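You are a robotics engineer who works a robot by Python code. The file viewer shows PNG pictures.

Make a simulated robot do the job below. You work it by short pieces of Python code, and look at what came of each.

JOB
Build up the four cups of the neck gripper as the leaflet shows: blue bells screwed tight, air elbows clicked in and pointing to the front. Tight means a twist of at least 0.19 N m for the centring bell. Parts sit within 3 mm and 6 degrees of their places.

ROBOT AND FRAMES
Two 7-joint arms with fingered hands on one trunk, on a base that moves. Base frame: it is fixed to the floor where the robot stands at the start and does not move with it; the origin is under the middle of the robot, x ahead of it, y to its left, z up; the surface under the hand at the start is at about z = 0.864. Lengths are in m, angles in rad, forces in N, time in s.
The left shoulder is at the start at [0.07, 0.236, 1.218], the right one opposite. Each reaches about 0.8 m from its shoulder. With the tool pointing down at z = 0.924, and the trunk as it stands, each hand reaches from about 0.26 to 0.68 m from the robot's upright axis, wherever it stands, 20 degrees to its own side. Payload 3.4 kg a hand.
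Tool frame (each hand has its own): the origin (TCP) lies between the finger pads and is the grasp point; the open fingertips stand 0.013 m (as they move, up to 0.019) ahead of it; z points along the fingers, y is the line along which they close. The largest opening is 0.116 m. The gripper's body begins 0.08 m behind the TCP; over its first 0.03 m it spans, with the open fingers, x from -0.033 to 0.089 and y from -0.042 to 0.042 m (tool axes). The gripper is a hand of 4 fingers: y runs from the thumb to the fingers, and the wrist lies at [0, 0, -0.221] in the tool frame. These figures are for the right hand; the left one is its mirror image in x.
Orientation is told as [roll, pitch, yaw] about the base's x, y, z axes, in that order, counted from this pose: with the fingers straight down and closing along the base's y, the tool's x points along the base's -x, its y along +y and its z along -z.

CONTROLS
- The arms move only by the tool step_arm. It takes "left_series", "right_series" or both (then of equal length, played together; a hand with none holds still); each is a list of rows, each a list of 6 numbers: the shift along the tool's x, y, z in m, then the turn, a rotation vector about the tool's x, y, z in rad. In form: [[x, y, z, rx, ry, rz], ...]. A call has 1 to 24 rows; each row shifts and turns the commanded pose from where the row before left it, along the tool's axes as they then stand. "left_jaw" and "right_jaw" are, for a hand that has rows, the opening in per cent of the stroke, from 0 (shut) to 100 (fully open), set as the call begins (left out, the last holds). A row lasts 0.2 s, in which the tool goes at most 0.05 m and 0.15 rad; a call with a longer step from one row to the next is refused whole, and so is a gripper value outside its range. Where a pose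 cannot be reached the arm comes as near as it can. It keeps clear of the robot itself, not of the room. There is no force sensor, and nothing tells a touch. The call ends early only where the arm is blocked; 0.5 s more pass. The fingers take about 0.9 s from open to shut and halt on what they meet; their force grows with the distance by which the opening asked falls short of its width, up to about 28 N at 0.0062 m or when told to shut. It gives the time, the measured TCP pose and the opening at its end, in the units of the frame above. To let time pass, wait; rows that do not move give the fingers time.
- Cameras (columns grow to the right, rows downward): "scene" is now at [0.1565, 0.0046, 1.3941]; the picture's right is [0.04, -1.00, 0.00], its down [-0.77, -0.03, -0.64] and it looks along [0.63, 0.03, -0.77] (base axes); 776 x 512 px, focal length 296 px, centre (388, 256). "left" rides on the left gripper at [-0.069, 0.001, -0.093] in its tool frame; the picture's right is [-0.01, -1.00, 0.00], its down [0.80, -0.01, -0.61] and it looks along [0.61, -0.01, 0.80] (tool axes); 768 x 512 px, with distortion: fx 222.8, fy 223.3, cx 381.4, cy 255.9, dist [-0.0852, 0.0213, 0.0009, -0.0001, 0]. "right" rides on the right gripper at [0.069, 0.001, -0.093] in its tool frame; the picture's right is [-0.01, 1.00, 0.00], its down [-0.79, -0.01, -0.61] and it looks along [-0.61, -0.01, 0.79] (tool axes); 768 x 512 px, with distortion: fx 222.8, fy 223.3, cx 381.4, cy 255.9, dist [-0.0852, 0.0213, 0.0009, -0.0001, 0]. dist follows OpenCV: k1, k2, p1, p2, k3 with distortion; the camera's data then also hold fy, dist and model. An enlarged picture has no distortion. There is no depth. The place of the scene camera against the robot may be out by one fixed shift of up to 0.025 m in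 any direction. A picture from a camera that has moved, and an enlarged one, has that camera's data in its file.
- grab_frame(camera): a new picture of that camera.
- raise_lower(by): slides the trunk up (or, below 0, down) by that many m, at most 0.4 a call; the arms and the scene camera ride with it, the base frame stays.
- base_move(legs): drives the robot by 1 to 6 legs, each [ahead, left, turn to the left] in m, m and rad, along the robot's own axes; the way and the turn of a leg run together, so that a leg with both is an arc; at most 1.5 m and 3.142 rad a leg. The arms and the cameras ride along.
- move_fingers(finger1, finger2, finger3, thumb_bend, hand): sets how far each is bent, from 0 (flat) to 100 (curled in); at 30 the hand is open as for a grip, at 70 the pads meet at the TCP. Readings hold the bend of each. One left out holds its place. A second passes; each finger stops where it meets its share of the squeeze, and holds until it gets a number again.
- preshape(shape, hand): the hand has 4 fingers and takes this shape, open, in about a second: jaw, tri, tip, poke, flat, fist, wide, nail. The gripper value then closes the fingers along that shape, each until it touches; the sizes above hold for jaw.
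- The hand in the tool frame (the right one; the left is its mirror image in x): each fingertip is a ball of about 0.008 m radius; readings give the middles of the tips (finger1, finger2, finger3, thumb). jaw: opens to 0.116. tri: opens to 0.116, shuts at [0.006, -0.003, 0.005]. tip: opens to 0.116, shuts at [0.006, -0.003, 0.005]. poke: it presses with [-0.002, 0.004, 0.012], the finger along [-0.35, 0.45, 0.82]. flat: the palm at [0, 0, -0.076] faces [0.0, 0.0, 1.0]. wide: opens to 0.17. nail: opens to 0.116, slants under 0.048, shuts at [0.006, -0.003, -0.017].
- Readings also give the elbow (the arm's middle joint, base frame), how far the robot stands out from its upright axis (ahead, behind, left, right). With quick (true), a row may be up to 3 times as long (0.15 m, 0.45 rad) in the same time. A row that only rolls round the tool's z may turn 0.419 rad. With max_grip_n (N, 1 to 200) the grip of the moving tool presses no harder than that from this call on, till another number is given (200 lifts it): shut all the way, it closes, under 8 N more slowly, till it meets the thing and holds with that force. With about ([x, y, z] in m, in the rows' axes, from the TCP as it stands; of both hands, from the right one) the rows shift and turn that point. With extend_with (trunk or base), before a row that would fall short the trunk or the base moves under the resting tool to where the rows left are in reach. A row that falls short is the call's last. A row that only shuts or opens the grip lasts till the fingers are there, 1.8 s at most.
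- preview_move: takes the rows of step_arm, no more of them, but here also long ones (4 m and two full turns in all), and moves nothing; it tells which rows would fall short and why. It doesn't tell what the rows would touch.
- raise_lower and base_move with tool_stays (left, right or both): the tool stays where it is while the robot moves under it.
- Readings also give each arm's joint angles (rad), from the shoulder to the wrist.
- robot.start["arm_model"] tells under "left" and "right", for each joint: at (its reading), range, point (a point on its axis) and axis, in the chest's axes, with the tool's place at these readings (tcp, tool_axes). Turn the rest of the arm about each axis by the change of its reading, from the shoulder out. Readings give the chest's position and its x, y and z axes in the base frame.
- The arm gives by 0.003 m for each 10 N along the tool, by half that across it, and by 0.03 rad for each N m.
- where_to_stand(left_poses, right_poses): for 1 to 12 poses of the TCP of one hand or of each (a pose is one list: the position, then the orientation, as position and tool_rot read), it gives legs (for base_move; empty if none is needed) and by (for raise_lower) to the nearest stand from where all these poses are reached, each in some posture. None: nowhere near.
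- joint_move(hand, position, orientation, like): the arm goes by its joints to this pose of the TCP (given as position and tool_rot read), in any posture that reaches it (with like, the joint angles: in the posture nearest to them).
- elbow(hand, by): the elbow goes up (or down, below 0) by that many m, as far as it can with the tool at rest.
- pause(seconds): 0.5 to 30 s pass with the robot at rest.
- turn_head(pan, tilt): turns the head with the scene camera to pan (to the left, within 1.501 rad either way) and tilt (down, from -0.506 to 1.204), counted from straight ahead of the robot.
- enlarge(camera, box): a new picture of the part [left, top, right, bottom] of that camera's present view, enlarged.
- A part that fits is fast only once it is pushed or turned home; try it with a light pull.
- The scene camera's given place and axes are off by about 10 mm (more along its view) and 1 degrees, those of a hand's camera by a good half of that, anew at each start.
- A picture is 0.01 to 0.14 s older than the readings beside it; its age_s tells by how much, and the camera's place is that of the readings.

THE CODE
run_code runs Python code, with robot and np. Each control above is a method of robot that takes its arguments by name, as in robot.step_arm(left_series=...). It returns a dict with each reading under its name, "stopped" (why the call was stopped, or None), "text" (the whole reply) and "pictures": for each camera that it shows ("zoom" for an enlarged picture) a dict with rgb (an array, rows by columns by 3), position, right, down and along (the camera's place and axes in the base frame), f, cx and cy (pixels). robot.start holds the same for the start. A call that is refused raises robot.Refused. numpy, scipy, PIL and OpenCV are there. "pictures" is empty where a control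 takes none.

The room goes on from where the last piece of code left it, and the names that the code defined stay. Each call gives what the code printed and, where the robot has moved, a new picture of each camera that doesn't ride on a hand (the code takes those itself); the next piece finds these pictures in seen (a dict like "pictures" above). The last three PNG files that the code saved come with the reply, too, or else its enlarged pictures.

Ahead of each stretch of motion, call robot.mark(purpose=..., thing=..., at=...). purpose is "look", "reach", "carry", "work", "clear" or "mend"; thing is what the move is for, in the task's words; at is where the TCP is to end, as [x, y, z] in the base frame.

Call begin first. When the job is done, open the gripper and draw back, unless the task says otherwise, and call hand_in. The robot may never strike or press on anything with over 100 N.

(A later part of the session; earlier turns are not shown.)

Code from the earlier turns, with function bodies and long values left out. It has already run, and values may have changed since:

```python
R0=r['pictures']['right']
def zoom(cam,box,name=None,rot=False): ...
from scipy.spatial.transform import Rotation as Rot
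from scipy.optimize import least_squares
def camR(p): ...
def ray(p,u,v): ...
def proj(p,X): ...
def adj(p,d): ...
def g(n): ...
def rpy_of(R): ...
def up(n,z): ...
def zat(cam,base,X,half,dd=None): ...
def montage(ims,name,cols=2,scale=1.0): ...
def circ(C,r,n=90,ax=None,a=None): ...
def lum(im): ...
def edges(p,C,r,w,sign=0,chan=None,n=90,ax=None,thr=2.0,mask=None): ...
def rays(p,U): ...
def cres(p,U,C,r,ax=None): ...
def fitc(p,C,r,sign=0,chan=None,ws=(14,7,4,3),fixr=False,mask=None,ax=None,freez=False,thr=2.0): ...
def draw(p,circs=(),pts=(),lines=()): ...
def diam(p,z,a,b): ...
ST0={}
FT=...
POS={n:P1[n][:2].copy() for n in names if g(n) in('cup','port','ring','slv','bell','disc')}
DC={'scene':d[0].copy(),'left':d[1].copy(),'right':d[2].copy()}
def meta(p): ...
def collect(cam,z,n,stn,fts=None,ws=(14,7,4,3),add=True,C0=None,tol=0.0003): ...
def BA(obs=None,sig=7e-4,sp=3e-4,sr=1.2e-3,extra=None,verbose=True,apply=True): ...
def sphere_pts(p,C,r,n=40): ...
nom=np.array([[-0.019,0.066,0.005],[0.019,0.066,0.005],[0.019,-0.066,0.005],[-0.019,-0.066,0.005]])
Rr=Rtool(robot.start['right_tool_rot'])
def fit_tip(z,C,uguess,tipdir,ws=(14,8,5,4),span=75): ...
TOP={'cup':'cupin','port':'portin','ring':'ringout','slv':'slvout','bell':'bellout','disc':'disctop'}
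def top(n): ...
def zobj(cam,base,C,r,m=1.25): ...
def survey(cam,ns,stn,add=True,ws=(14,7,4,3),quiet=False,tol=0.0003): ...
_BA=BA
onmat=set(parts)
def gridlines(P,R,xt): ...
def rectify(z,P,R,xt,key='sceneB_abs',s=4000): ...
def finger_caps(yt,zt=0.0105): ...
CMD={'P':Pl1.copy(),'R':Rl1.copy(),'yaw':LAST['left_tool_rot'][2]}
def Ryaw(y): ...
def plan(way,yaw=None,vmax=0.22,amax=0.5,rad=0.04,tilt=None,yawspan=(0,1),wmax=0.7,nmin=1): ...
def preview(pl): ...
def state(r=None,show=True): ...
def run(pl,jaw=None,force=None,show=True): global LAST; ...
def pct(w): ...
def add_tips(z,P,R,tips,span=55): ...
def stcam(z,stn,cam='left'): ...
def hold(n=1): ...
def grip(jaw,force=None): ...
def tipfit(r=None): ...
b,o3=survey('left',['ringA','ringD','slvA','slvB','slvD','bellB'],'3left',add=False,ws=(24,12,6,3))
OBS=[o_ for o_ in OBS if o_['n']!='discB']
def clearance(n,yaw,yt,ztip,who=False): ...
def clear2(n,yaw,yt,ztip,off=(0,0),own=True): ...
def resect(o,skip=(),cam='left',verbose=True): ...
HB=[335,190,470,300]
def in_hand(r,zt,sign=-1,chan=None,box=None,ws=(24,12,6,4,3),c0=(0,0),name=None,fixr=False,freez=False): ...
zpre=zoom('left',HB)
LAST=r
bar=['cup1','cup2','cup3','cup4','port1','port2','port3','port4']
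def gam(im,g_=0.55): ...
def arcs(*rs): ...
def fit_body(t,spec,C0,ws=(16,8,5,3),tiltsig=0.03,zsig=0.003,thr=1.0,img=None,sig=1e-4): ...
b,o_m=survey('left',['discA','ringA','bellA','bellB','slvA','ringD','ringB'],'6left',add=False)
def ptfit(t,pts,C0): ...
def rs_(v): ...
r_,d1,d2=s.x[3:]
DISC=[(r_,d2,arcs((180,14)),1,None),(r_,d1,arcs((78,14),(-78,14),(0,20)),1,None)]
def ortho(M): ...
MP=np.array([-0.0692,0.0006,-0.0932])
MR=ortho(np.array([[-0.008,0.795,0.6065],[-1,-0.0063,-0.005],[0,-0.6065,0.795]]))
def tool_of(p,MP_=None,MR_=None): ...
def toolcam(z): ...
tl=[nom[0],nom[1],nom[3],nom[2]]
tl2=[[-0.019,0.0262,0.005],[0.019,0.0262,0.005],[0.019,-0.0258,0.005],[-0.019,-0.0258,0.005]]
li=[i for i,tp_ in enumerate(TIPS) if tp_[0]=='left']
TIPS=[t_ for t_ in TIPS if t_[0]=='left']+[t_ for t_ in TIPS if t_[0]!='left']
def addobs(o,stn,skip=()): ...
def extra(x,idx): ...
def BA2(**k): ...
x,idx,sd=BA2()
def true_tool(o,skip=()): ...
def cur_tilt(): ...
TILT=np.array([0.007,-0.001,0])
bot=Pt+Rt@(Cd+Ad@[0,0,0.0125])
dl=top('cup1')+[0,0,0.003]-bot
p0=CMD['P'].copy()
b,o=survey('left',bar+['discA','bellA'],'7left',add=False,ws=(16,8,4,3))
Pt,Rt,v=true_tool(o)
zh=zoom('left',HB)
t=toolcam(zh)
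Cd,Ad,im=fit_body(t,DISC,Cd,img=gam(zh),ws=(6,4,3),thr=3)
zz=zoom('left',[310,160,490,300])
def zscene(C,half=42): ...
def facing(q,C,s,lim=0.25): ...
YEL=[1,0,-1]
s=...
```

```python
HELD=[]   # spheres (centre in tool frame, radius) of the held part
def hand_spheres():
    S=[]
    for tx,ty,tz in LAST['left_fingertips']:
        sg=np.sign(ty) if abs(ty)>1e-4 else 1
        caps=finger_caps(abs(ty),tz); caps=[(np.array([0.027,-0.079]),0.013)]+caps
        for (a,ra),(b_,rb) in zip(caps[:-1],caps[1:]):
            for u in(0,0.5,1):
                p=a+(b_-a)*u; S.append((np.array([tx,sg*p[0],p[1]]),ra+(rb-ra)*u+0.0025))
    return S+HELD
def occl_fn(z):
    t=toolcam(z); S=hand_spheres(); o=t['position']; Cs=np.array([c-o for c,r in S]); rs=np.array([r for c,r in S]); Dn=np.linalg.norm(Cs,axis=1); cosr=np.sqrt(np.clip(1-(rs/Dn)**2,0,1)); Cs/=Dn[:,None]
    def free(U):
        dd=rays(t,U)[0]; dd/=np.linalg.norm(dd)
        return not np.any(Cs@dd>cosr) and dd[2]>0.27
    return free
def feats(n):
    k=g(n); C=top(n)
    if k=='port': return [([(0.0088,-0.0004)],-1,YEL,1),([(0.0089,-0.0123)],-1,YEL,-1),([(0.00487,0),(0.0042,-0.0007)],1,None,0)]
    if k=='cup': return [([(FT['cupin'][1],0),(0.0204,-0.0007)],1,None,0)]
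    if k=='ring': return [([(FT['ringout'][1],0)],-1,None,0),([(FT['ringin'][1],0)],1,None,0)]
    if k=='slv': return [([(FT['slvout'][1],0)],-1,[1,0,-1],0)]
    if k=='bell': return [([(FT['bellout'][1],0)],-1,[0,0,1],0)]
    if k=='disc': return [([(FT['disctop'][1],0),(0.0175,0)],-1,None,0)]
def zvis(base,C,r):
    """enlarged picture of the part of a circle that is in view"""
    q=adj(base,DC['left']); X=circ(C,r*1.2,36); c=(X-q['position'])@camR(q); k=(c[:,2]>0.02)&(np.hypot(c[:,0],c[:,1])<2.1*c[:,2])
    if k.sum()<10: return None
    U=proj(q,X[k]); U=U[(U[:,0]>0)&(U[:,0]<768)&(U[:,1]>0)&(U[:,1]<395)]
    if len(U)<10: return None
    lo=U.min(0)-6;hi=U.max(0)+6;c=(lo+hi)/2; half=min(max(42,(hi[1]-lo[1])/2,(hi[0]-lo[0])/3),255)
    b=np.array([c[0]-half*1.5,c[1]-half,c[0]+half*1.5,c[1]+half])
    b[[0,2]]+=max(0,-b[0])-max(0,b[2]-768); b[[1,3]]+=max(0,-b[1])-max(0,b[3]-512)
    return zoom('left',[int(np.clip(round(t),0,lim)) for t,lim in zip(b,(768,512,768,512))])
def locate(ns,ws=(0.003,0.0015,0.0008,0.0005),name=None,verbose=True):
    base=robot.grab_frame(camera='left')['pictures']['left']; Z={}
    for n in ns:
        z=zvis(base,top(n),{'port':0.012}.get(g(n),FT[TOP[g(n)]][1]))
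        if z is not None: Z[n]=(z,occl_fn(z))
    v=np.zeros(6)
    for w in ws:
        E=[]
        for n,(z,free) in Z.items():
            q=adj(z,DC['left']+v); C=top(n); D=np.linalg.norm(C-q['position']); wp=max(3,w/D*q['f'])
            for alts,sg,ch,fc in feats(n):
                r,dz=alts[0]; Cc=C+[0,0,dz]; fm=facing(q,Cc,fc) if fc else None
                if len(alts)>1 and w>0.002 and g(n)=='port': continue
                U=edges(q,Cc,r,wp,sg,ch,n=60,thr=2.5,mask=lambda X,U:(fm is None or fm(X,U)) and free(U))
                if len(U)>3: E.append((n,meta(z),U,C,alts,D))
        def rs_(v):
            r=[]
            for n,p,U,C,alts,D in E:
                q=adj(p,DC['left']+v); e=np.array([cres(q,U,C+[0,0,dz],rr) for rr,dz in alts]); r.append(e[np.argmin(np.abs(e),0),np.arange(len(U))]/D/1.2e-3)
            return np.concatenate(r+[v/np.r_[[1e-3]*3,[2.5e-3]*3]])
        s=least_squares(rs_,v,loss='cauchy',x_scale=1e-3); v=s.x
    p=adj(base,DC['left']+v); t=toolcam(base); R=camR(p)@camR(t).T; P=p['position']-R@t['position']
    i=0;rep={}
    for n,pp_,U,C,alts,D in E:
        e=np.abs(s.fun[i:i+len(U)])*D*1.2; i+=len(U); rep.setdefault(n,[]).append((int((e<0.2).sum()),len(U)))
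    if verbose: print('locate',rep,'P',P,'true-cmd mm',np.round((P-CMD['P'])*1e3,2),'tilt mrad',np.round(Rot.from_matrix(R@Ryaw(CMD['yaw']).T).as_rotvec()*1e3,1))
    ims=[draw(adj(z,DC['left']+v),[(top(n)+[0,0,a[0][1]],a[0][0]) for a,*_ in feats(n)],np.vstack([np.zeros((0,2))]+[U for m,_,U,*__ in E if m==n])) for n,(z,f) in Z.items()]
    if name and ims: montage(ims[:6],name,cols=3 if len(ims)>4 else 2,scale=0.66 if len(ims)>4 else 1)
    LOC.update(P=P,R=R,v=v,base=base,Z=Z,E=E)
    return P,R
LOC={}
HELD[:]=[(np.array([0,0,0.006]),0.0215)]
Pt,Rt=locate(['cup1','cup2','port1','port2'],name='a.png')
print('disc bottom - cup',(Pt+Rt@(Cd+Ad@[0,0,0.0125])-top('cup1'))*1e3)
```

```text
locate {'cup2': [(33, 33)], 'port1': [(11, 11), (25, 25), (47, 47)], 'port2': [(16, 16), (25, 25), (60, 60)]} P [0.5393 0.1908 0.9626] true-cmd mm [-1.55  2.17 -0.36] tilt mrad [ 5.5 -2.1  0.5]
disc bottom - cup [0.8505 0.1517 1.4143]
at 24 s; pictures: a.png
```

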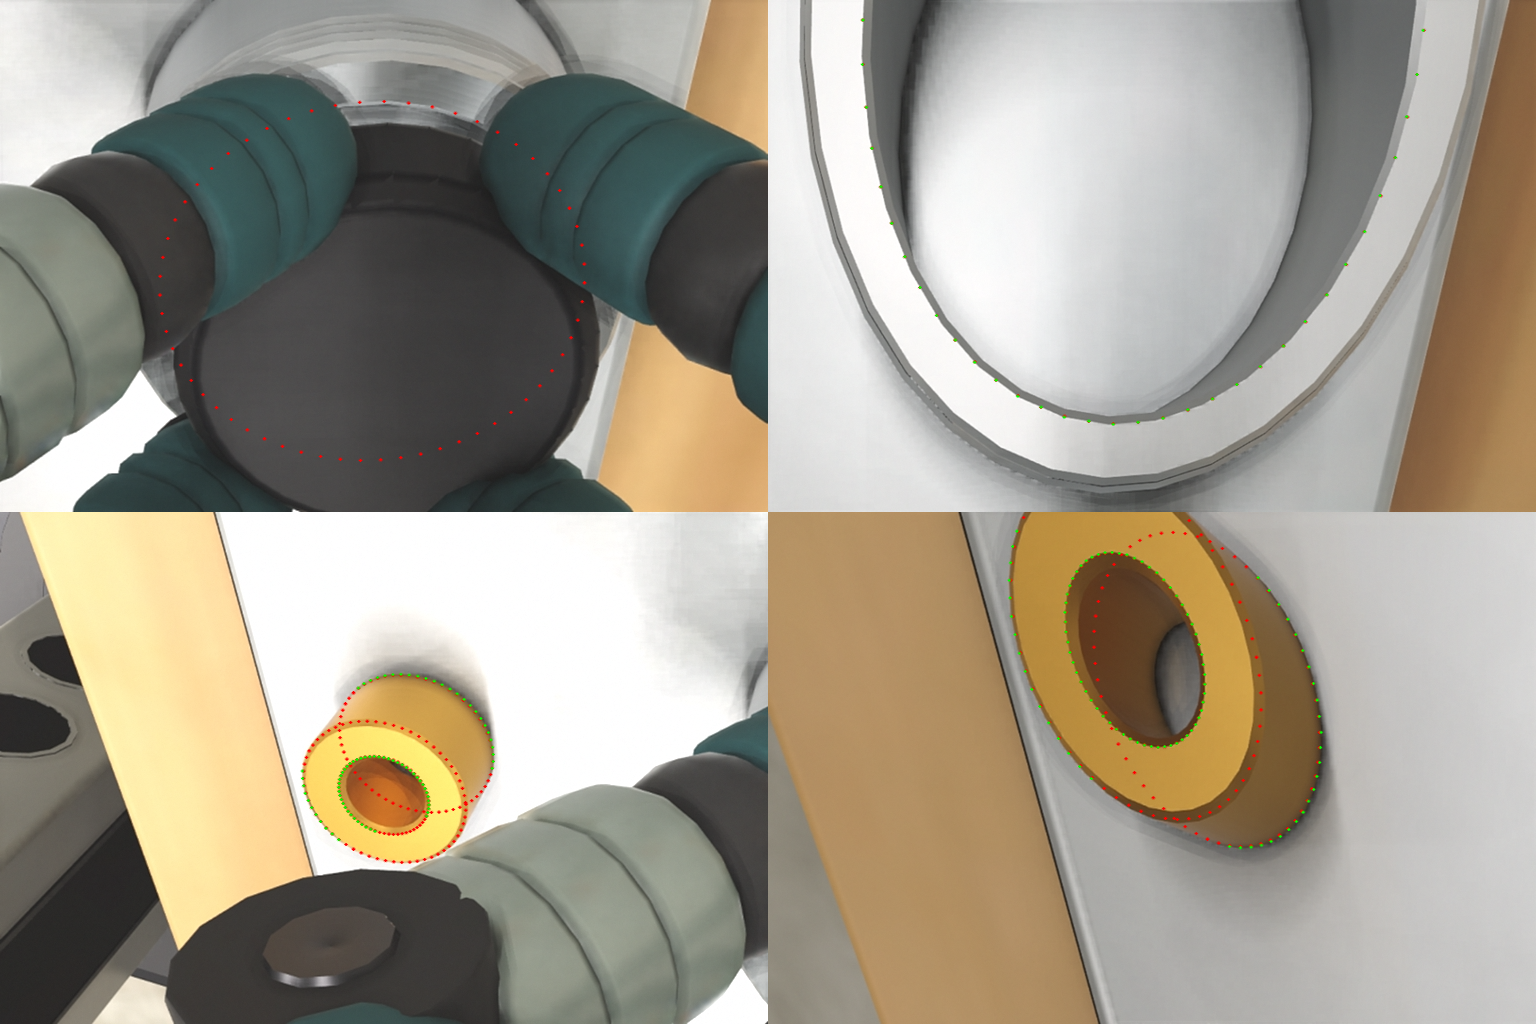

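```python
run(plan([CMD['P']+[-0.00085,-0.00015,-0.0021]],vmax=0.02,amax=0.05,tilt=[0.004,0,0]))
Pt,Rt=locate(['cup1','cup2','port1','port2'])
zh=zoom('left',HB); t=toolcam(zh); Cd,Ad,im=fit_body(t,DISC,Cd,img=gam(zh),ws=(6,4,3),thr=3)
print('disc bottom - cup',(Pt+Rt@(Cd+Ad@[0,0,0.0125])-top('cup1'))*1e3,LAST['left_fingertips'])
montage([im,zscene(top('cup1'))],'a.png')
```

```text
t 25.0 P [0.5385 0.1882 0.9628] err mm [-1.5 -0.2  2. ] mrad [ 1.  -2.   2.2] grip 0.0194 q [1.564, 2.171, -1.677, 2.154, -1.635, 1.475, 0.379] stopped None
locate {'cup1': [(5, 5)], 'cup2': [(33, 33)], 'port1': [(11, 11), (26, 26), (46, 46)], 'port2': [(15, 15), (25, 25), (60, 60)]} P [0.5392 0.1902 0.9624] true-cmd mm [-0.81  1.78  1.57] tilt mrad [ 4.7 -0.4  1.8]
body mm [ 0.3   0.68 -0.93] tilt deg [0.4 0.3] n [9, 29] med mm 0.028
disc bottom - cup [ 0.6849 -0.3851  1.3428] [[-0.0191, 0.0124, 0.0017], [0.0183, 0.0162, 0.0027], [0.0193, -0.0099, 0.0037], [-0.0187, -0.0141, 0.003]]
at 25 s; pictures: scene, a.png
```

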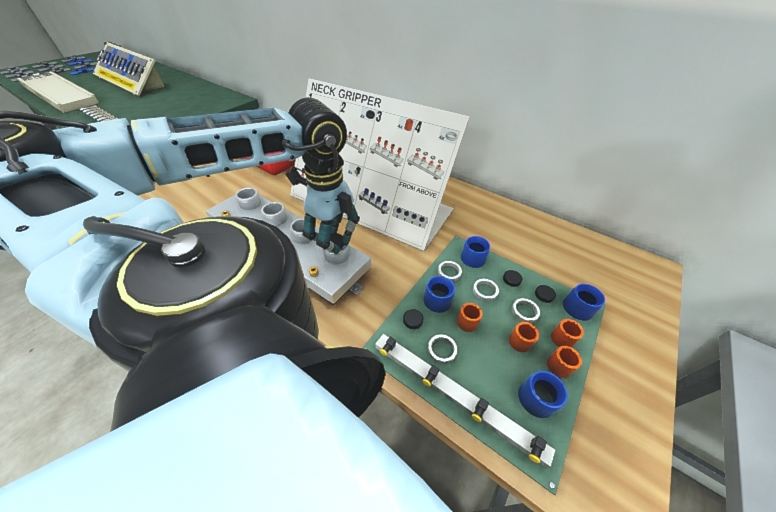

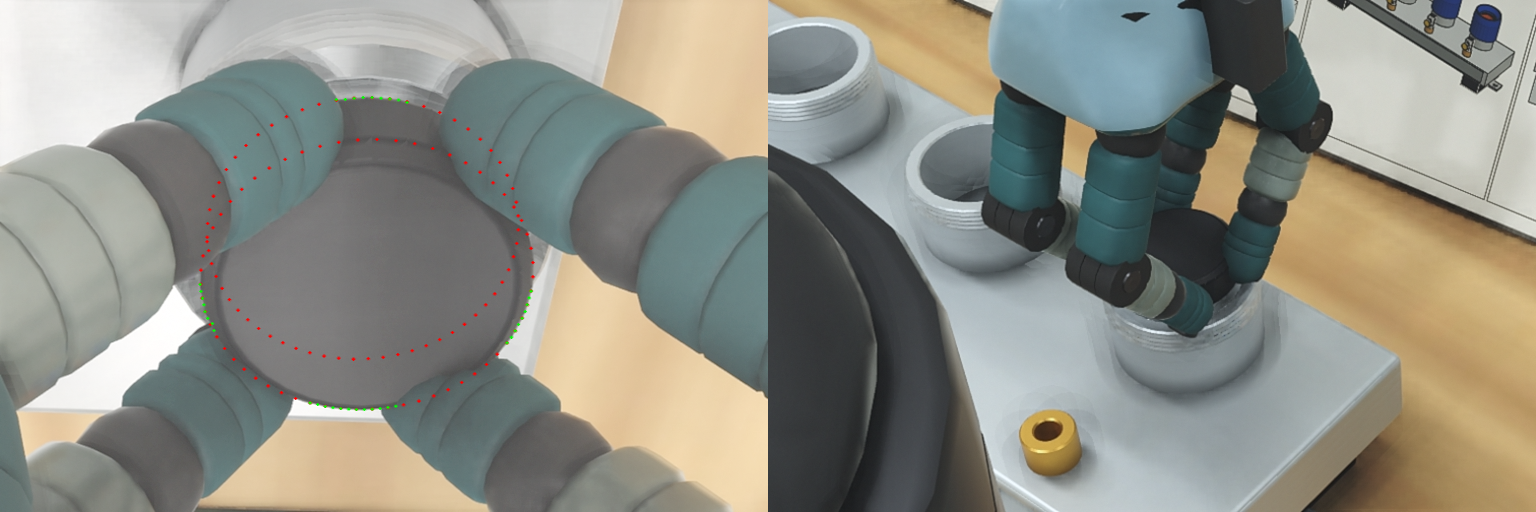

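```python
robot.mark(purpose='clear',thing='black disc',at=[*map(float,CMD['P'])])
run(plan([CMD['P']+[-0.0004,0,0]],vmax=0.02,amax=0.05,tilt=[0.004,0,0],nmin=2),jaw=pct(0.036)); print(LAST['left_fingertips'])
HELD[:]=[]
Pt,Rt=locate(['cup1','cup2','port1','port2'])
zh=zoom('left',[310,150,490,300]); q=adj(zh,DC['left']+LOC['v'])
montage([draw(q,[(top('cup1'),0.02106),(np.r_[POS['cup1'],0.932],0.0172,(0,255,0))]),zscene(top('cup1'))],'a.png')
```

```text
t 26.5 P [0.5369 0.1885 0.9613] err mm [-2.7  0.1  0.5] mrad [1.  2.  0.2] grip 0.0373 q [1.562, 2.175, -1.677, 2.157, -1.632, 1.475, 0.379] stopped None
[[-0.0191, 0.0261, 0.004], [0.0185, 0.0271, 0.0051], [0.0193, -0.0264, 0.0054], [-0.0176, -0.0258, 0.0052]]
locate {'cup1': [(47, 47)], 'cup2': [(33, 33)], 'port1': [(6, 6), (18, 18), (20, 20)], 'port2': [(14, 14), (26, 26), (60, 60)]} P [0.5376 0.1896 0.9617] true-cmd mm [-1.97  1.12  0.84] tilt mrad [1.6 4.3 1. ]
at 26 s; pictures: scene, a.png
```

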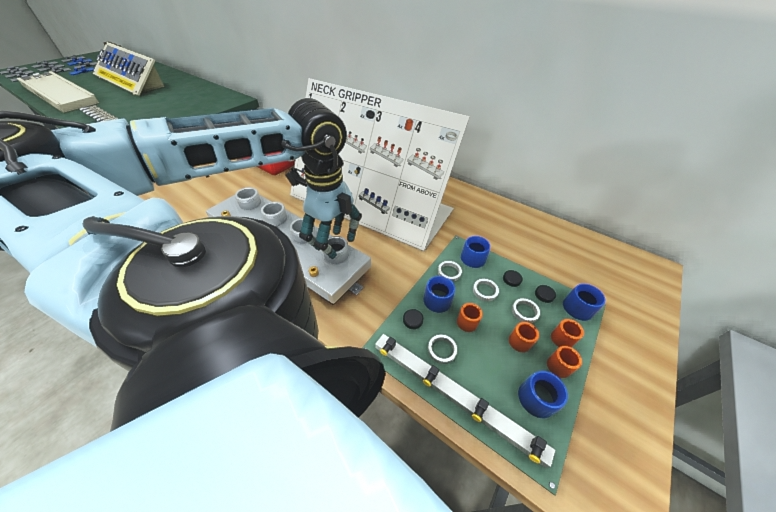

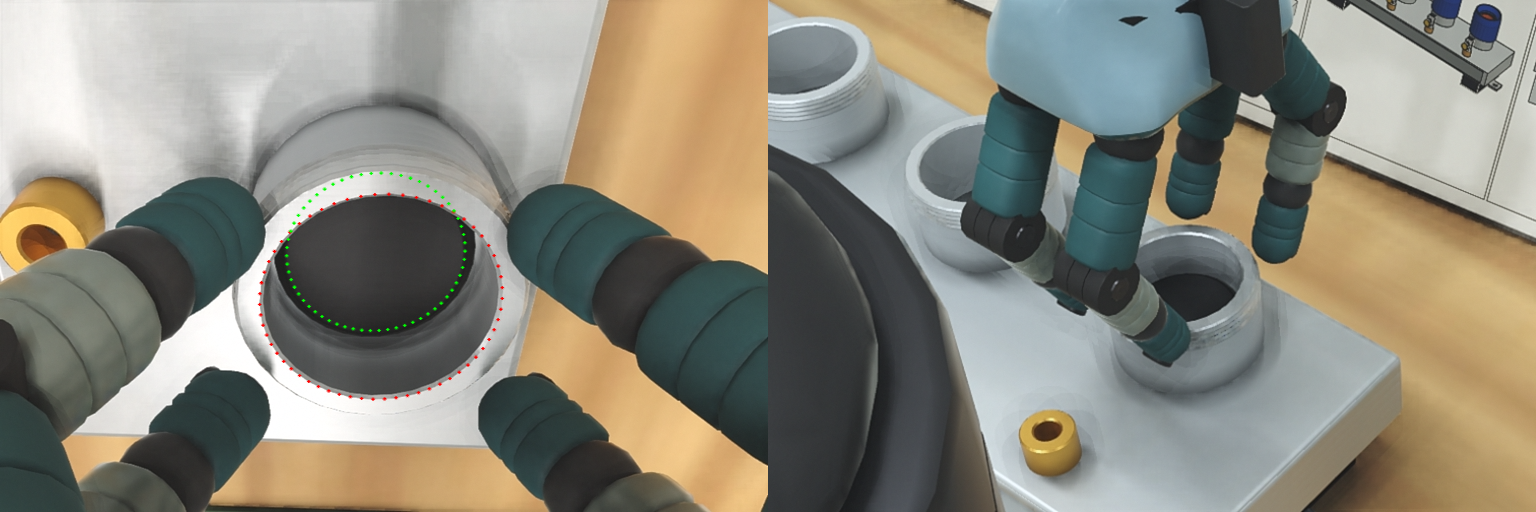

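```python
POS['ringA']=POS['ringA']+[-0.001,0.0004]
OBS=[o_ for o_ in OBS if o_['n']!='ringA']
TILT=np.array([0.003,0.001,0])
def near(n,dmax=0.135): return [m for m in onmat if m!=n and np.linalg.norm(POS[m]-POS[n])<dmax]
def measure_part(n,name='a.png'):
    Pt,Rt=locate(near(n)); z=zvis(LOC['base'],top(n),FT[TOP[g(n)]][1]); q=adj(z,DC['left']+LOC['v']); free=occl_fn(z)
    k,r,zz,sg,ch=FT[TOP[g(n)]]
    C,rr,U,e=fitc(q,top(n),r,sg,ch,ws=(20,10,5,3),mask=lambda X,U:free(U))
    print(n,'moved mm',np.round((C[:2]-POS[n])*1e3,1),'r',round(rr*1e3,2),len(U),round(e*1e3,3),'| part - tcp mm',np.round((C-Pt)*1e3,1))
    montage([LOC['base'],draw(q,[(C,rr)],U)],name)
    return Pt,C
n='discA'; yw=np.radians(165)
robot.mark(purpose='reach',thing='black disc',at=[*map(float,POS[n]),0.878])
pl=plan([CMD['P']+[0,0,0.045],[0.555,0.09,1.0],np.r_[POS[n]+[0.003,0],0.97],np.r_[POS[n]+[0.001,0.0],0.908]],yaw=yw,wmax=0.73,tilt=TILT,yawspan=(0.05,0.9))
msg=preview(pl); print(len(pl),msg)
if msg.startswith('every'):
    run(pl); Pt,C=measure_part(n)
```

```text
16 every row is in reach
t 30.2 P [ 0.5272 -0.0089  0.9074] err mm [-0.9 -0.9 -0.6] mrad [1.6 0.9 0.2] grip 0.037 q [1.342, 1.648, -1.686, 2.4, -1.819, 1.332, 2.485] stopped None
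locate {'bellA': [(58, 60)], 'ringA': [(32, 32), (33, 33)]} P [ 0.5262 -0.0073  0.9086] true-cmd mm [-1.9   0.69  0.55] tilt mrad [4.7 2.2 1.7]
discA moved mm [ 0. -0.] r 17.07 89 0.054 | part - tcp mm [  0.9  -0.7 -31.4]
at 30 s; pictures: scene, a.png
```

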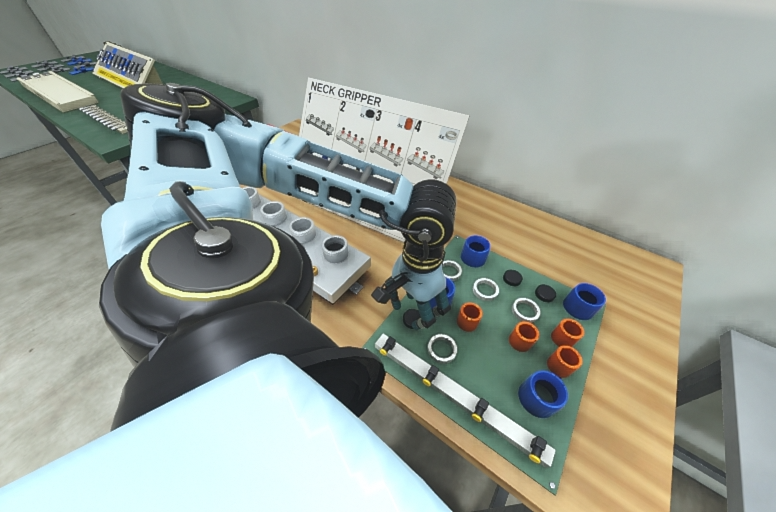

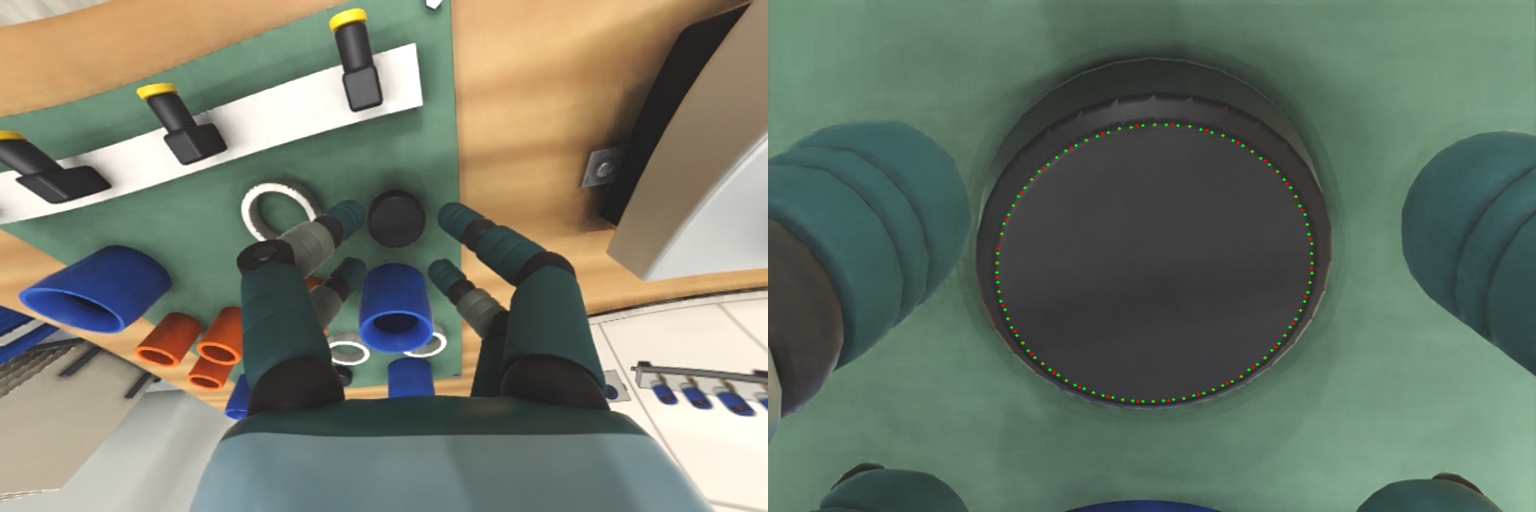

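```python
EL_A=[adj(zoom('left',bx),DC['left']+LOC['v']) for bx in([290,0,440,120],[110,70,260,180],[0,110,150,220])]
def descend(Pt,C,dz_top,off=(0,0)):
    dl=np.r_[C[:2]+off,C[2]+dz_top]-Pt; p0=CMD['P'].copy()
    run(plan([p0+[dl[0],dl[1],dl[2]*0.4],p0+dl],vmax=0.06,amax=0.15,rad=0.005,tilt=cur_tilt()))
def check_part(n,ws=(20,10,5,3)):
    z=zoom('left',[320,180,485,320]); t=toolcam(z); free=occl_fn(z); k,r,zz,sg,ch=FT[TOP[g(n)]]
    P,R=tool_of(z); c0=R.T@(top(n)-P)
    C,rr,U,e=fitc(t,[0,0,c0[2]],r,sg if g(n)!='disc' else 0,ch,ws=ws,mask=lambda X,U:free(U))
    print('between fingers mm',np.round(C*1e3,1),'r',round(rr*1e3,2),len(U),round(e*1e3,3))
    return (len(U)>25 and np.hypot(*C[:2])<0.003 and abs(rr-r)<0.001),draw(t,[(C,rr)],U)
descend(Pt,C,0.0015)
ok_,im=check_part(n)
if ok_:
    grip(0,5); print(LAST['left_fingertips'],tipfit())
montage([im,gam(zoom('left',HB))],'a.png')
```

```text
t 31.6 P [ 0.526  -0.0096  0.8784] err mm [-3.  -0.9  0.3] mrad [1.6 0.9 0.2] grip 0.037 q [1.279, 1.606, -1.731, 2.356, -1.897, 1.253, 2.506] stopped None
between fingers mm [ 1.  -0.5  1.3] r 17.43 71 0.109
t 33.0 P [ 0.526  -0.0094  0.8781] err mm [-3.  -0.7  0. ] mrad [1.6 0.9 0.2] grip 0.0182 q [1.278, 1.604, -1.731, 2.354, -1.897, 1.253, 2.506] stopped None
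[[-0.0196, 0.0176, 0.0042], [0.0192, 0.0188, 0.0051], [0.019, -0.0168, 0.005], [-0.0192, -0.0164, 0.0045]] (array([0.0002, 0.001 ]), np.float64(0.017955719855137577), np.float64(0.0047))
at 33 s; pictures: scene, a.png
```

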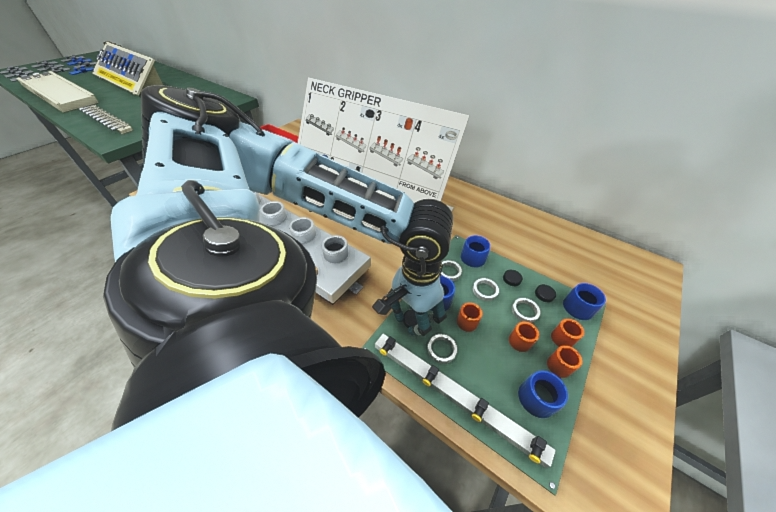

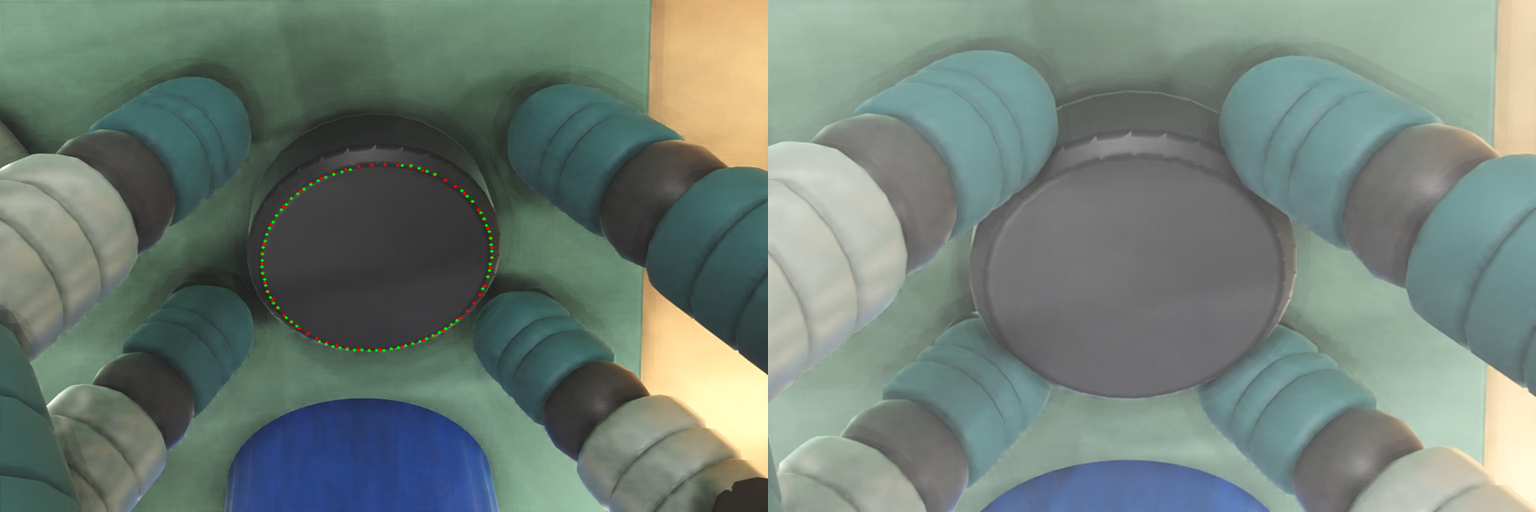

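```python
onmat.discard(n); HELD[:]=[(np.array([0,0,0.007]),0.0215)]
OFFC=np.array([-0.0018,0.0018,0.0008])
def carry_path(cupn,zend,zc=1.005,lift=0.06):
    p0=CMD['P'].copy(); tg=np.r_[POS[cupn],zend]-OFFC
    mid=[max(0.56,min(0.62,(p0[0]+tg[0])/2)),0.075,zc]
    way=[p0+[0,0,lift]]
    if p0[1]<-0.08: way.append([max(0.56,(p0[0]*2+0.58)/3),(p0[1]+0.075)/2,max(p0[2]+lift+0.02,zc-0.02)])
    return way+[mid,[tg[0],tg[1],max(zc,zend+0.03)],tg]
def disc_pose(C0=(0,0,0.001)):
    zh=zoom('left',HB); t=toolcam(zh); best=None
    C,A,im=fit_body(t,DISC,np.array(C0),img=gam(zh),ws=(14,8,4,3),thr=4,zsig=0.002)
    return C,A,im
def barnear(i): return [k+str(j) for j in(i-1,i,i+1) if 1<=j<=4 for k in('cup','port')]
robot.mark(purpose='carry',thing='black disc',at=[*map(float,POS['cup2']),0.962])
pl=plan(carry_path('cup2',0.969),yaw=np.radians(150),tilt=TILT,vmax=0.22,amax=0.35)
msg=preview(pl); print(len(pl),msg)
if msg.startswith('every'):
    run(pl); print(LAST['left_fingertips'])
    Pt,Rt=locate(barnear(2),name='b.png'); Cd,Ad,im=disc_pose()
    err=Pt+Rt@(Cd+Ad@[0,0,0.0125])-top('cup2'); print('disc bottom - cup',err*1e3)
    montage([im,LOC['base']],'a.png')
```

```text
13 every row is in reach
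t 36.1 P [0.5414 0.2829 0.9684] err mm [-0.1 -0.4  0.2] mrad [-4.9 -2.2  3. ] grip 0.0183 q [1.578, 2.215, -1.653, 1.874, -1.595, 1.496, 1.103] stopped None
[[-0.0191, 0.0171, 0.0031], [0.0194, 0.0175, 0.0043], [0.0186, -0.017, 0.0041], [-0.0184, -0.0153, 0.0047]]
locate {'port1': [(25, 25), (25, 25), (60, 60)], 'cup2': [(9, 9)], 'port2': [(26, 26), (24, 26), (60, 60)], 'cup3': [(49, 49)], 'port3': [(9, 9), (22, 22), (36, 36)]} P [0.5406 0.2847 0.9686] true-cmd mm [-0.83  1.39  0.38] tilt mrad [-2.6  2.6  2.6]
body mm [1.05 0.69 1.51] tilt deg [ 0.1 -0.4] n [9, 29] med mm 0.028
disc bottom - cup [ 1.4347 -1.5214  5.0835]
at 36 s; pictures: scene, b.png, a.png
```

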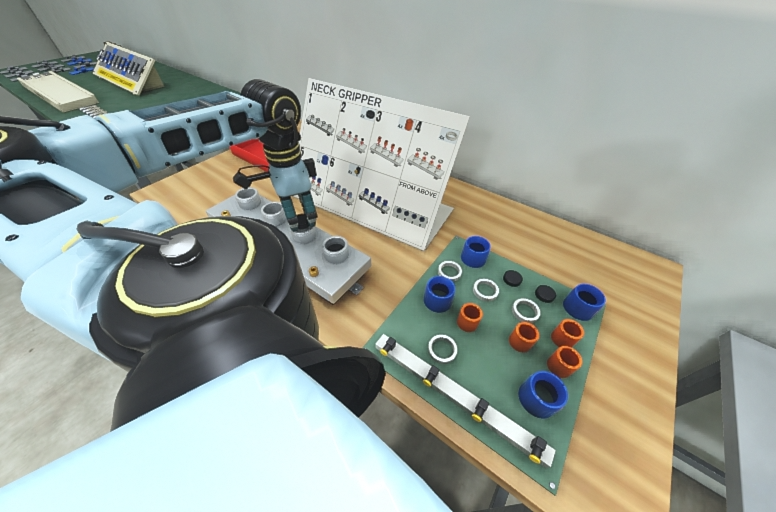

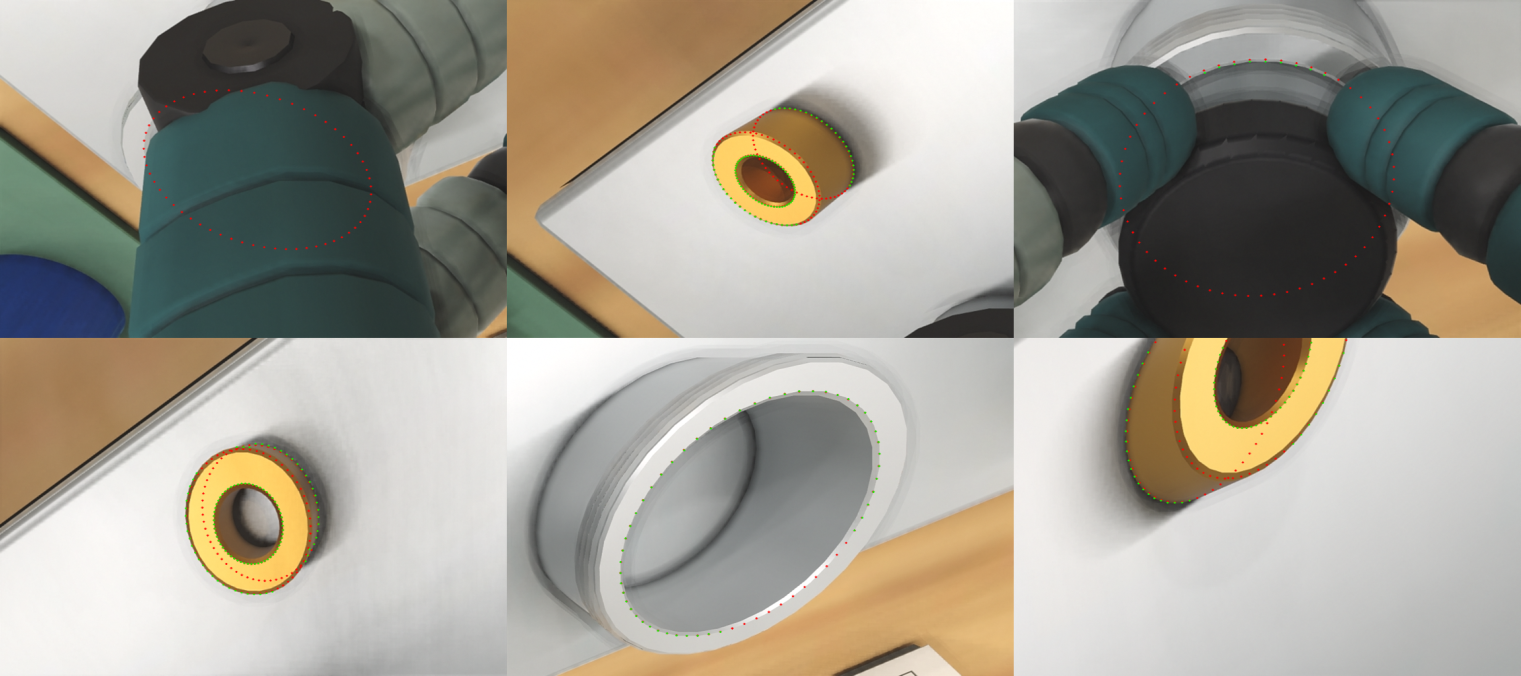

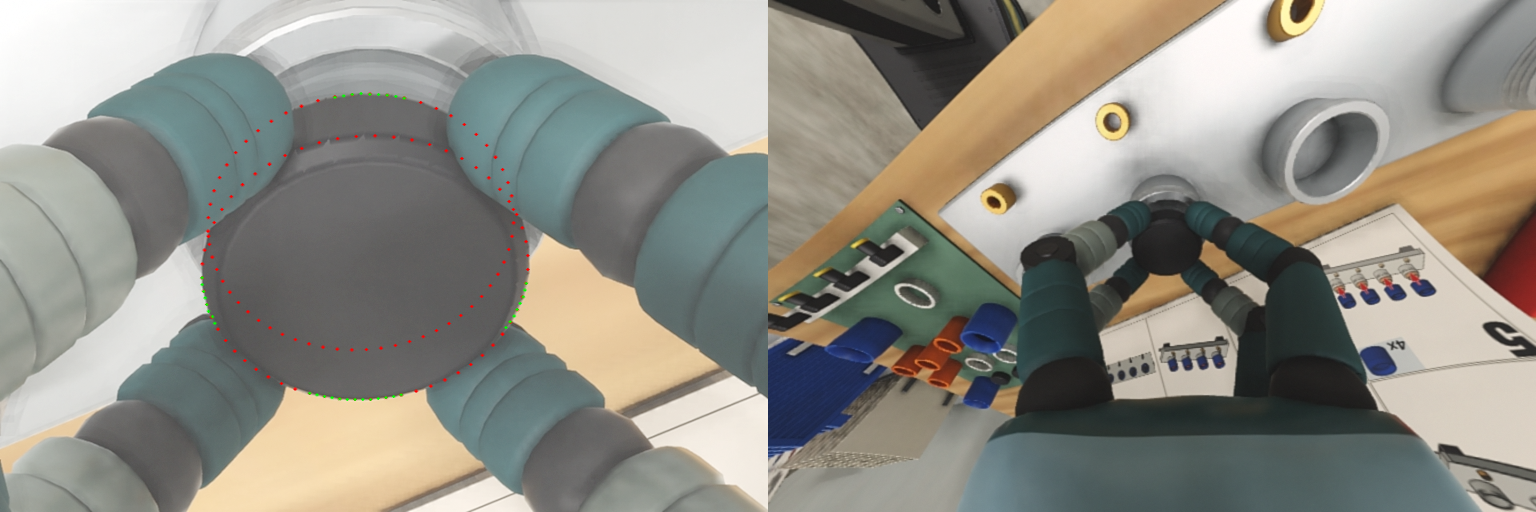

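```python
def insert(err,zgoal,vmax=0.03,frac=0.35):
    p0=CMD['P'].copy(); dz=zgoal-err[2]
    run(plan([p0+[-err[0],-err[1],dz*frac],p0+[-err[0],-err[1],dz]],vmax=vmax,amax=0.05,rad=0.002,tilt=cur_tilt()))
def disc_err(i):
    Pt,Rt=locate(barnear(i)); Cd,Ad,im=disc_pose(); err=Pt+Rt@(Cd+Ad@[0,0,0.0125])-top('cup%d'%i); print('disc bottom - cup',err*1e3); return err,im
def release_disc(i):
    robot.mark(purpose='clear',thing='black disc',at=[*map(float,CMD['P'])])
    grip(pct(0.034)); HELD[:]=[]; locate(barnear(i),verbose=False)
    zh=zoom('left',[310,150,490,300]); q=adj(zh,DC['left']+LOC['v']); c='cup%d'%i
    return draw(q,[(top(c),0.02106),(np.r_[POS[c],0.931],0.0195,(0,255,0))])
insert(err,-0.0012)
err,im=disc_err(2); ims=[im]
if np.hypot(*err[:2])<0.0009 and err[2]<0.001: ims.append(release_disc(2))
montage(ims,'a.png')
```

```text
t 37.6 P [0.5391 0.2842 0.9631] err mm [-0.9 -0.6  1.2] mrad [-3.3 -5.5  1. ] grip 0.0183 q [1.574, 2.22, -1.667, 1.874, -1.6, 1.477, 1.1] stopped None
locate {'port1': [(25, 25), (25, 25), (59, 59)], 'port2': [(25, 25), (23, 25), (60, 60)], 'cup3': [(49, 49)], 'port3': [(11, 11), (22, 22), (39, 39)]} P [0.5393 0.2865 0.9637] true-cmd mm [-0.74  1.72  1.78] tilt mrad [-0.6 -0.5  2.8]
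body mm [-1.2   0.78  0.65] tilt deg [-0.1  4.1] n [9, 31] med mm 0.034
disc bottom - cup [-1.0402  0.8882  1.0804]
at 38 s; pictures: scene, a.png
```

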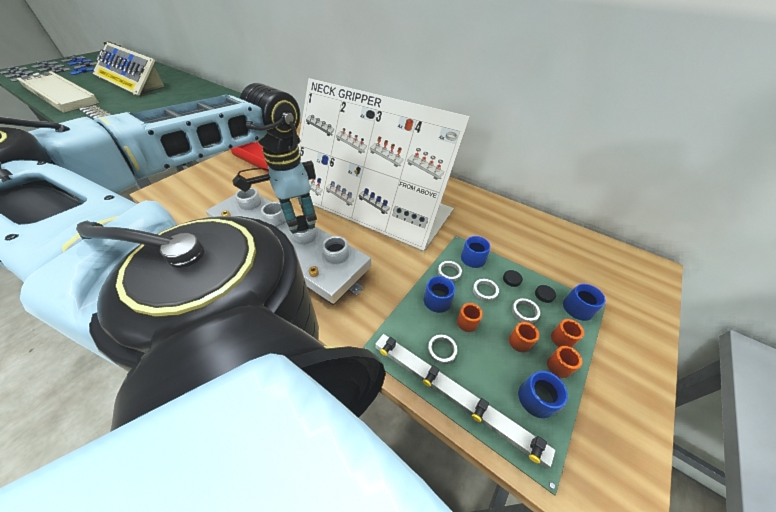

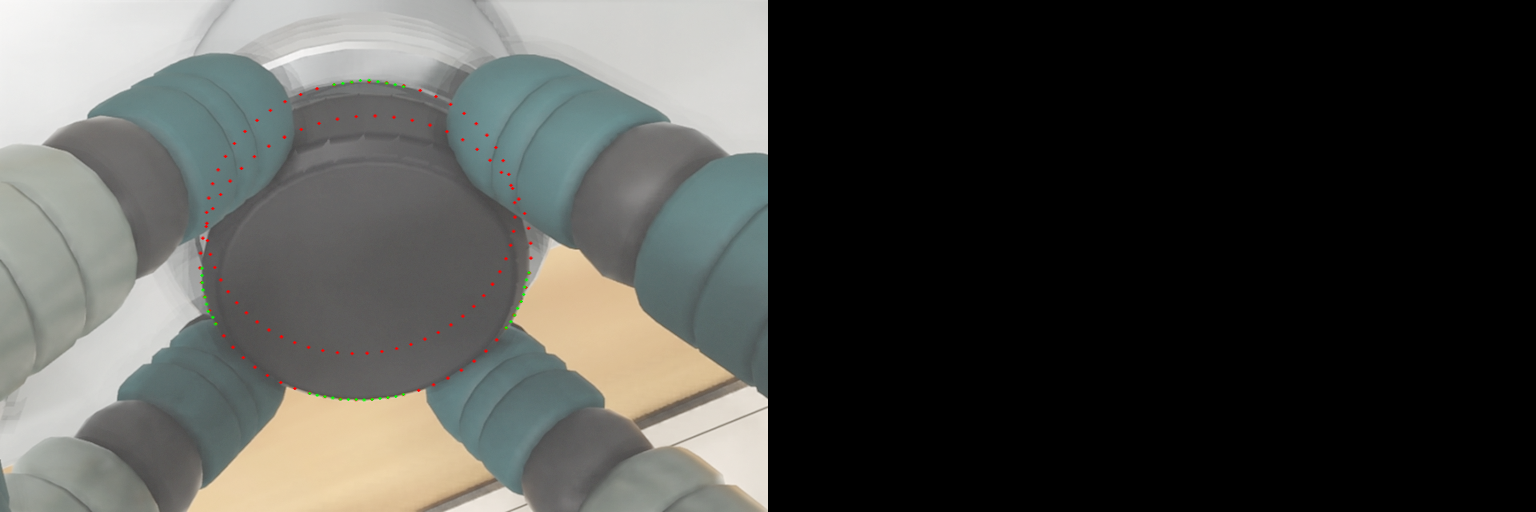

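```python
print((LOC['P']+LOC['R']@np.array([0.00105,0.00069,0.00151+0.0125])-top('cup2'))*1e3)
im=release_disc(2); montage([im,zscene(top('cup2'))],'a.png')
INH={}
def disc_pose(first=True):
    zh=zoom('left',HB); t=toolcam(zh)
    C,A,im=fit_body(t,DISC,np.array([0,0,0.001]) if first else INH['C'],img=gam(zh),ws=(14,8,4,3) if first else (4,3),thr=4 if first else 1,zsig=0.002)
    INH.update(C=C,A=A); return C,A,im
def disc_err(i,first=False):
    Pt,Rt=locate(barnear(i)); Cd,Ad,im=disc_pose(first); err=Pt+Rt@(Cd+Ad@[0,0,0.0125])-top('cup%d'%i); print('disc bottom - cup',err*1e3); return err,im
for n in ('discC','discD'):
    print(n,[int(round(1e3*clearance(n,np.radians(a),0.025,0.873))) for a in range(0,180,10)])
```

```text
[0.1995 0.3128 0.1883]
t 38.9 P [0.5387 0.2837 0.9609] err mm [-1.3 -1.1 -1. ] mrad [-4.7 -0.   2. ] grip 0.0365 q [1.573, 2.22, -1.67, 1.874, -1.6, 1.473, 1.1] stopped None
discC [10, 7, 6, 5, 7, 10, 14, 10, 7, 5, 6, 8, 11, 11, 9, 7, 8, 12]
discD [-9, -9, -9, -9, -9, -9, -8, -1, 4, 2, 0, 0, 2, -1, -8, -9, -9, -9]
at 39 s; pictures: scene, a.png
```

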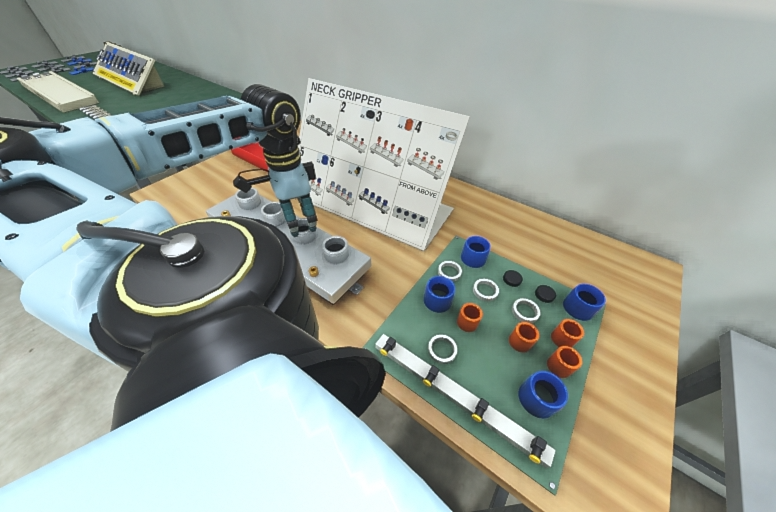

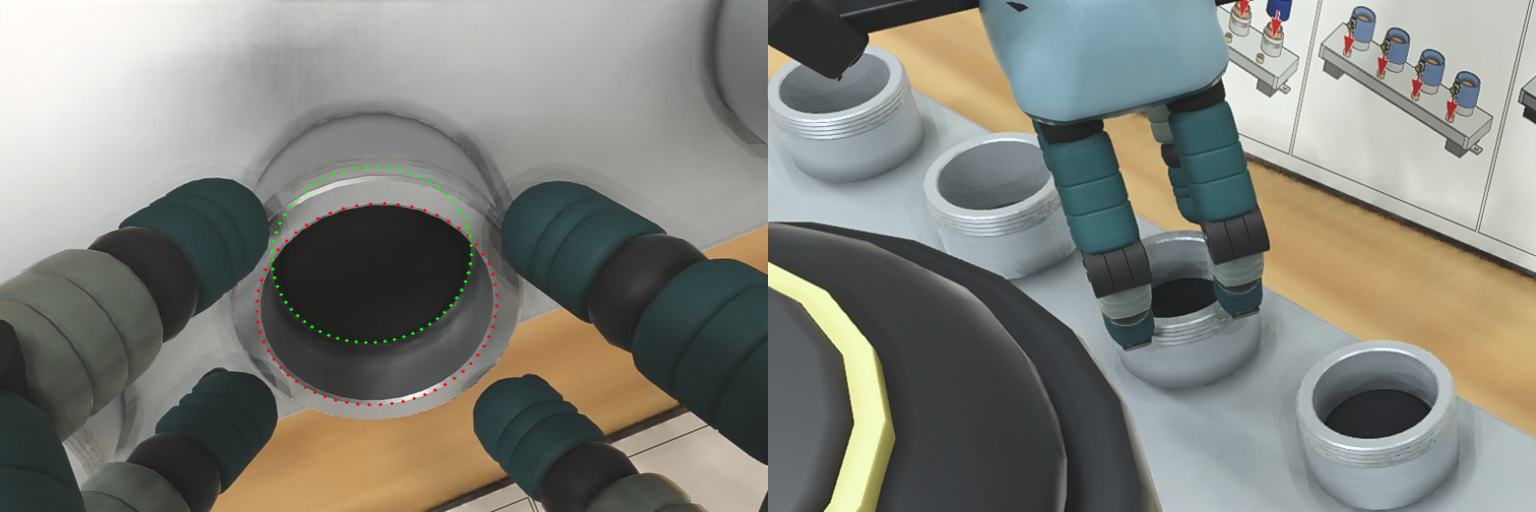

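```python
OFFM=np.array([-0.0015,0.0,0.001])
def reach_path(n,zend,zc=1.005,zover=0.965):
    p0=CMD['P'].copy(); tg=np.r_[POS[n],zend]-OFFM
    return [np.r_[p0[:2],max(zc,p0[2]+0.03)],[max(0.56,min(0.6,(p0[0]+tg[0])/2)),0.075,zc],[tg[0],tg[1],zover+0.015],tg]
def go(pl,jaw=None,force=None):
    msg=preview(pl); print(len(pl),msg)
    assert msg.startswith('every'),msg
    return run(pl,jaw=jaw,force=force)
def pick(n,yaw,zhover,dz_top,force,thing,opening=None,zc=1.005,off=(0,0),auto=True):
    robot.mark(purpose='reach',thing=thing,at=[*map(float,POS[n]),float(top(n)[2]+dz_top)])
    go(plan(reach_path(n,zhover,zc),yaw=np.radians(yaw),wmax=0.73,tilt=TILT,yawspan=(0.05,0.85),amax=0.35),jaw=None if opening is None else pct(opening))
    Pt,C=measure_part(n,'b.png')
    assert np.linalg.norm(C[:2]-POS[n])<0.003 and np.linalg.norm((C-Pt)[:2])<0.006,'part not where expected'
    if auto: return finish_pick(n,Pt,C,dz_top,force,off)
    return Pt,C
def finish_pick(n,Pt,C,dz_top,force,off=(0,0)):
    descend(Pt,C,dz_top,off); ok_,im=check_part(n)
    if ok_:
        grip(0,force); print(LAST['left_fingertips'],tipfit()); onmat.discard(n)
    montage([im,gam(zoom('left',[320,180,485,320]))],'a.png'); return ok_
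pick('discC',125,0.908,0.0015,5,'black disc')
```

```text
16 every row is in reach
t 43.4 P [ 0.7383 -0.1336  0.9079] err mm [-1.7 -1.6  0.9] mrad [-0.5  0.7  5.3] grip 0.0365 q [1.414, 0.826, -1.613, 1.347, -1.642, 1.395, 1.539] stopped None
locate {'ringD': [(30, 30), (31, 31)], 'bellC': [(51, 51)], 'ringC': [(60, 60), (60, 60)]} P [ 0.7378 -0.1318  0.9074] true-cmd mm [-2.14  0.14  0.35] tilt mrad [3.7 3.7 7. ]
discC moved mm [ 0. -0.] r 17.03 90 0.045 | part - tcp mm [  0.7  -0.2 -30.2]
t 44.8 P [ 0.7408 -0.1324  0.8786] err mm [ 0.2 -0.3  0.3] mrad [1.3 3.3 8.3] grip 0.0365 q [1.365, 0.798, -1.625, 1.297, -1.66, 1.34, 1.524] stopped None
between fingers mm [-0.4  0.8  1.5] r 17.27 77 0.129
t 46.3 P [ 0.7407 -0.1323  0.8784] err mm [ 0.1 -0.2  0.1] mrad [-0.3  2.1  8.3] grip 0.0206 q [1.363, 0.799, -1.625, 1.299, -1.66, 1.339, 1.524] stopped None
[[-0.0187, 0.0159, 0.0045], [0.018, 0.017, 0.0043], [0.0194, -0.0146, 0.0025], [-0.0189, -0.0153, 0.0044]] (array([0.    , 0.0003]), np.float64(0.016469248076311307), np.float64(0.003925))
at 46 s; pictures: scene, b.png, a.png
```

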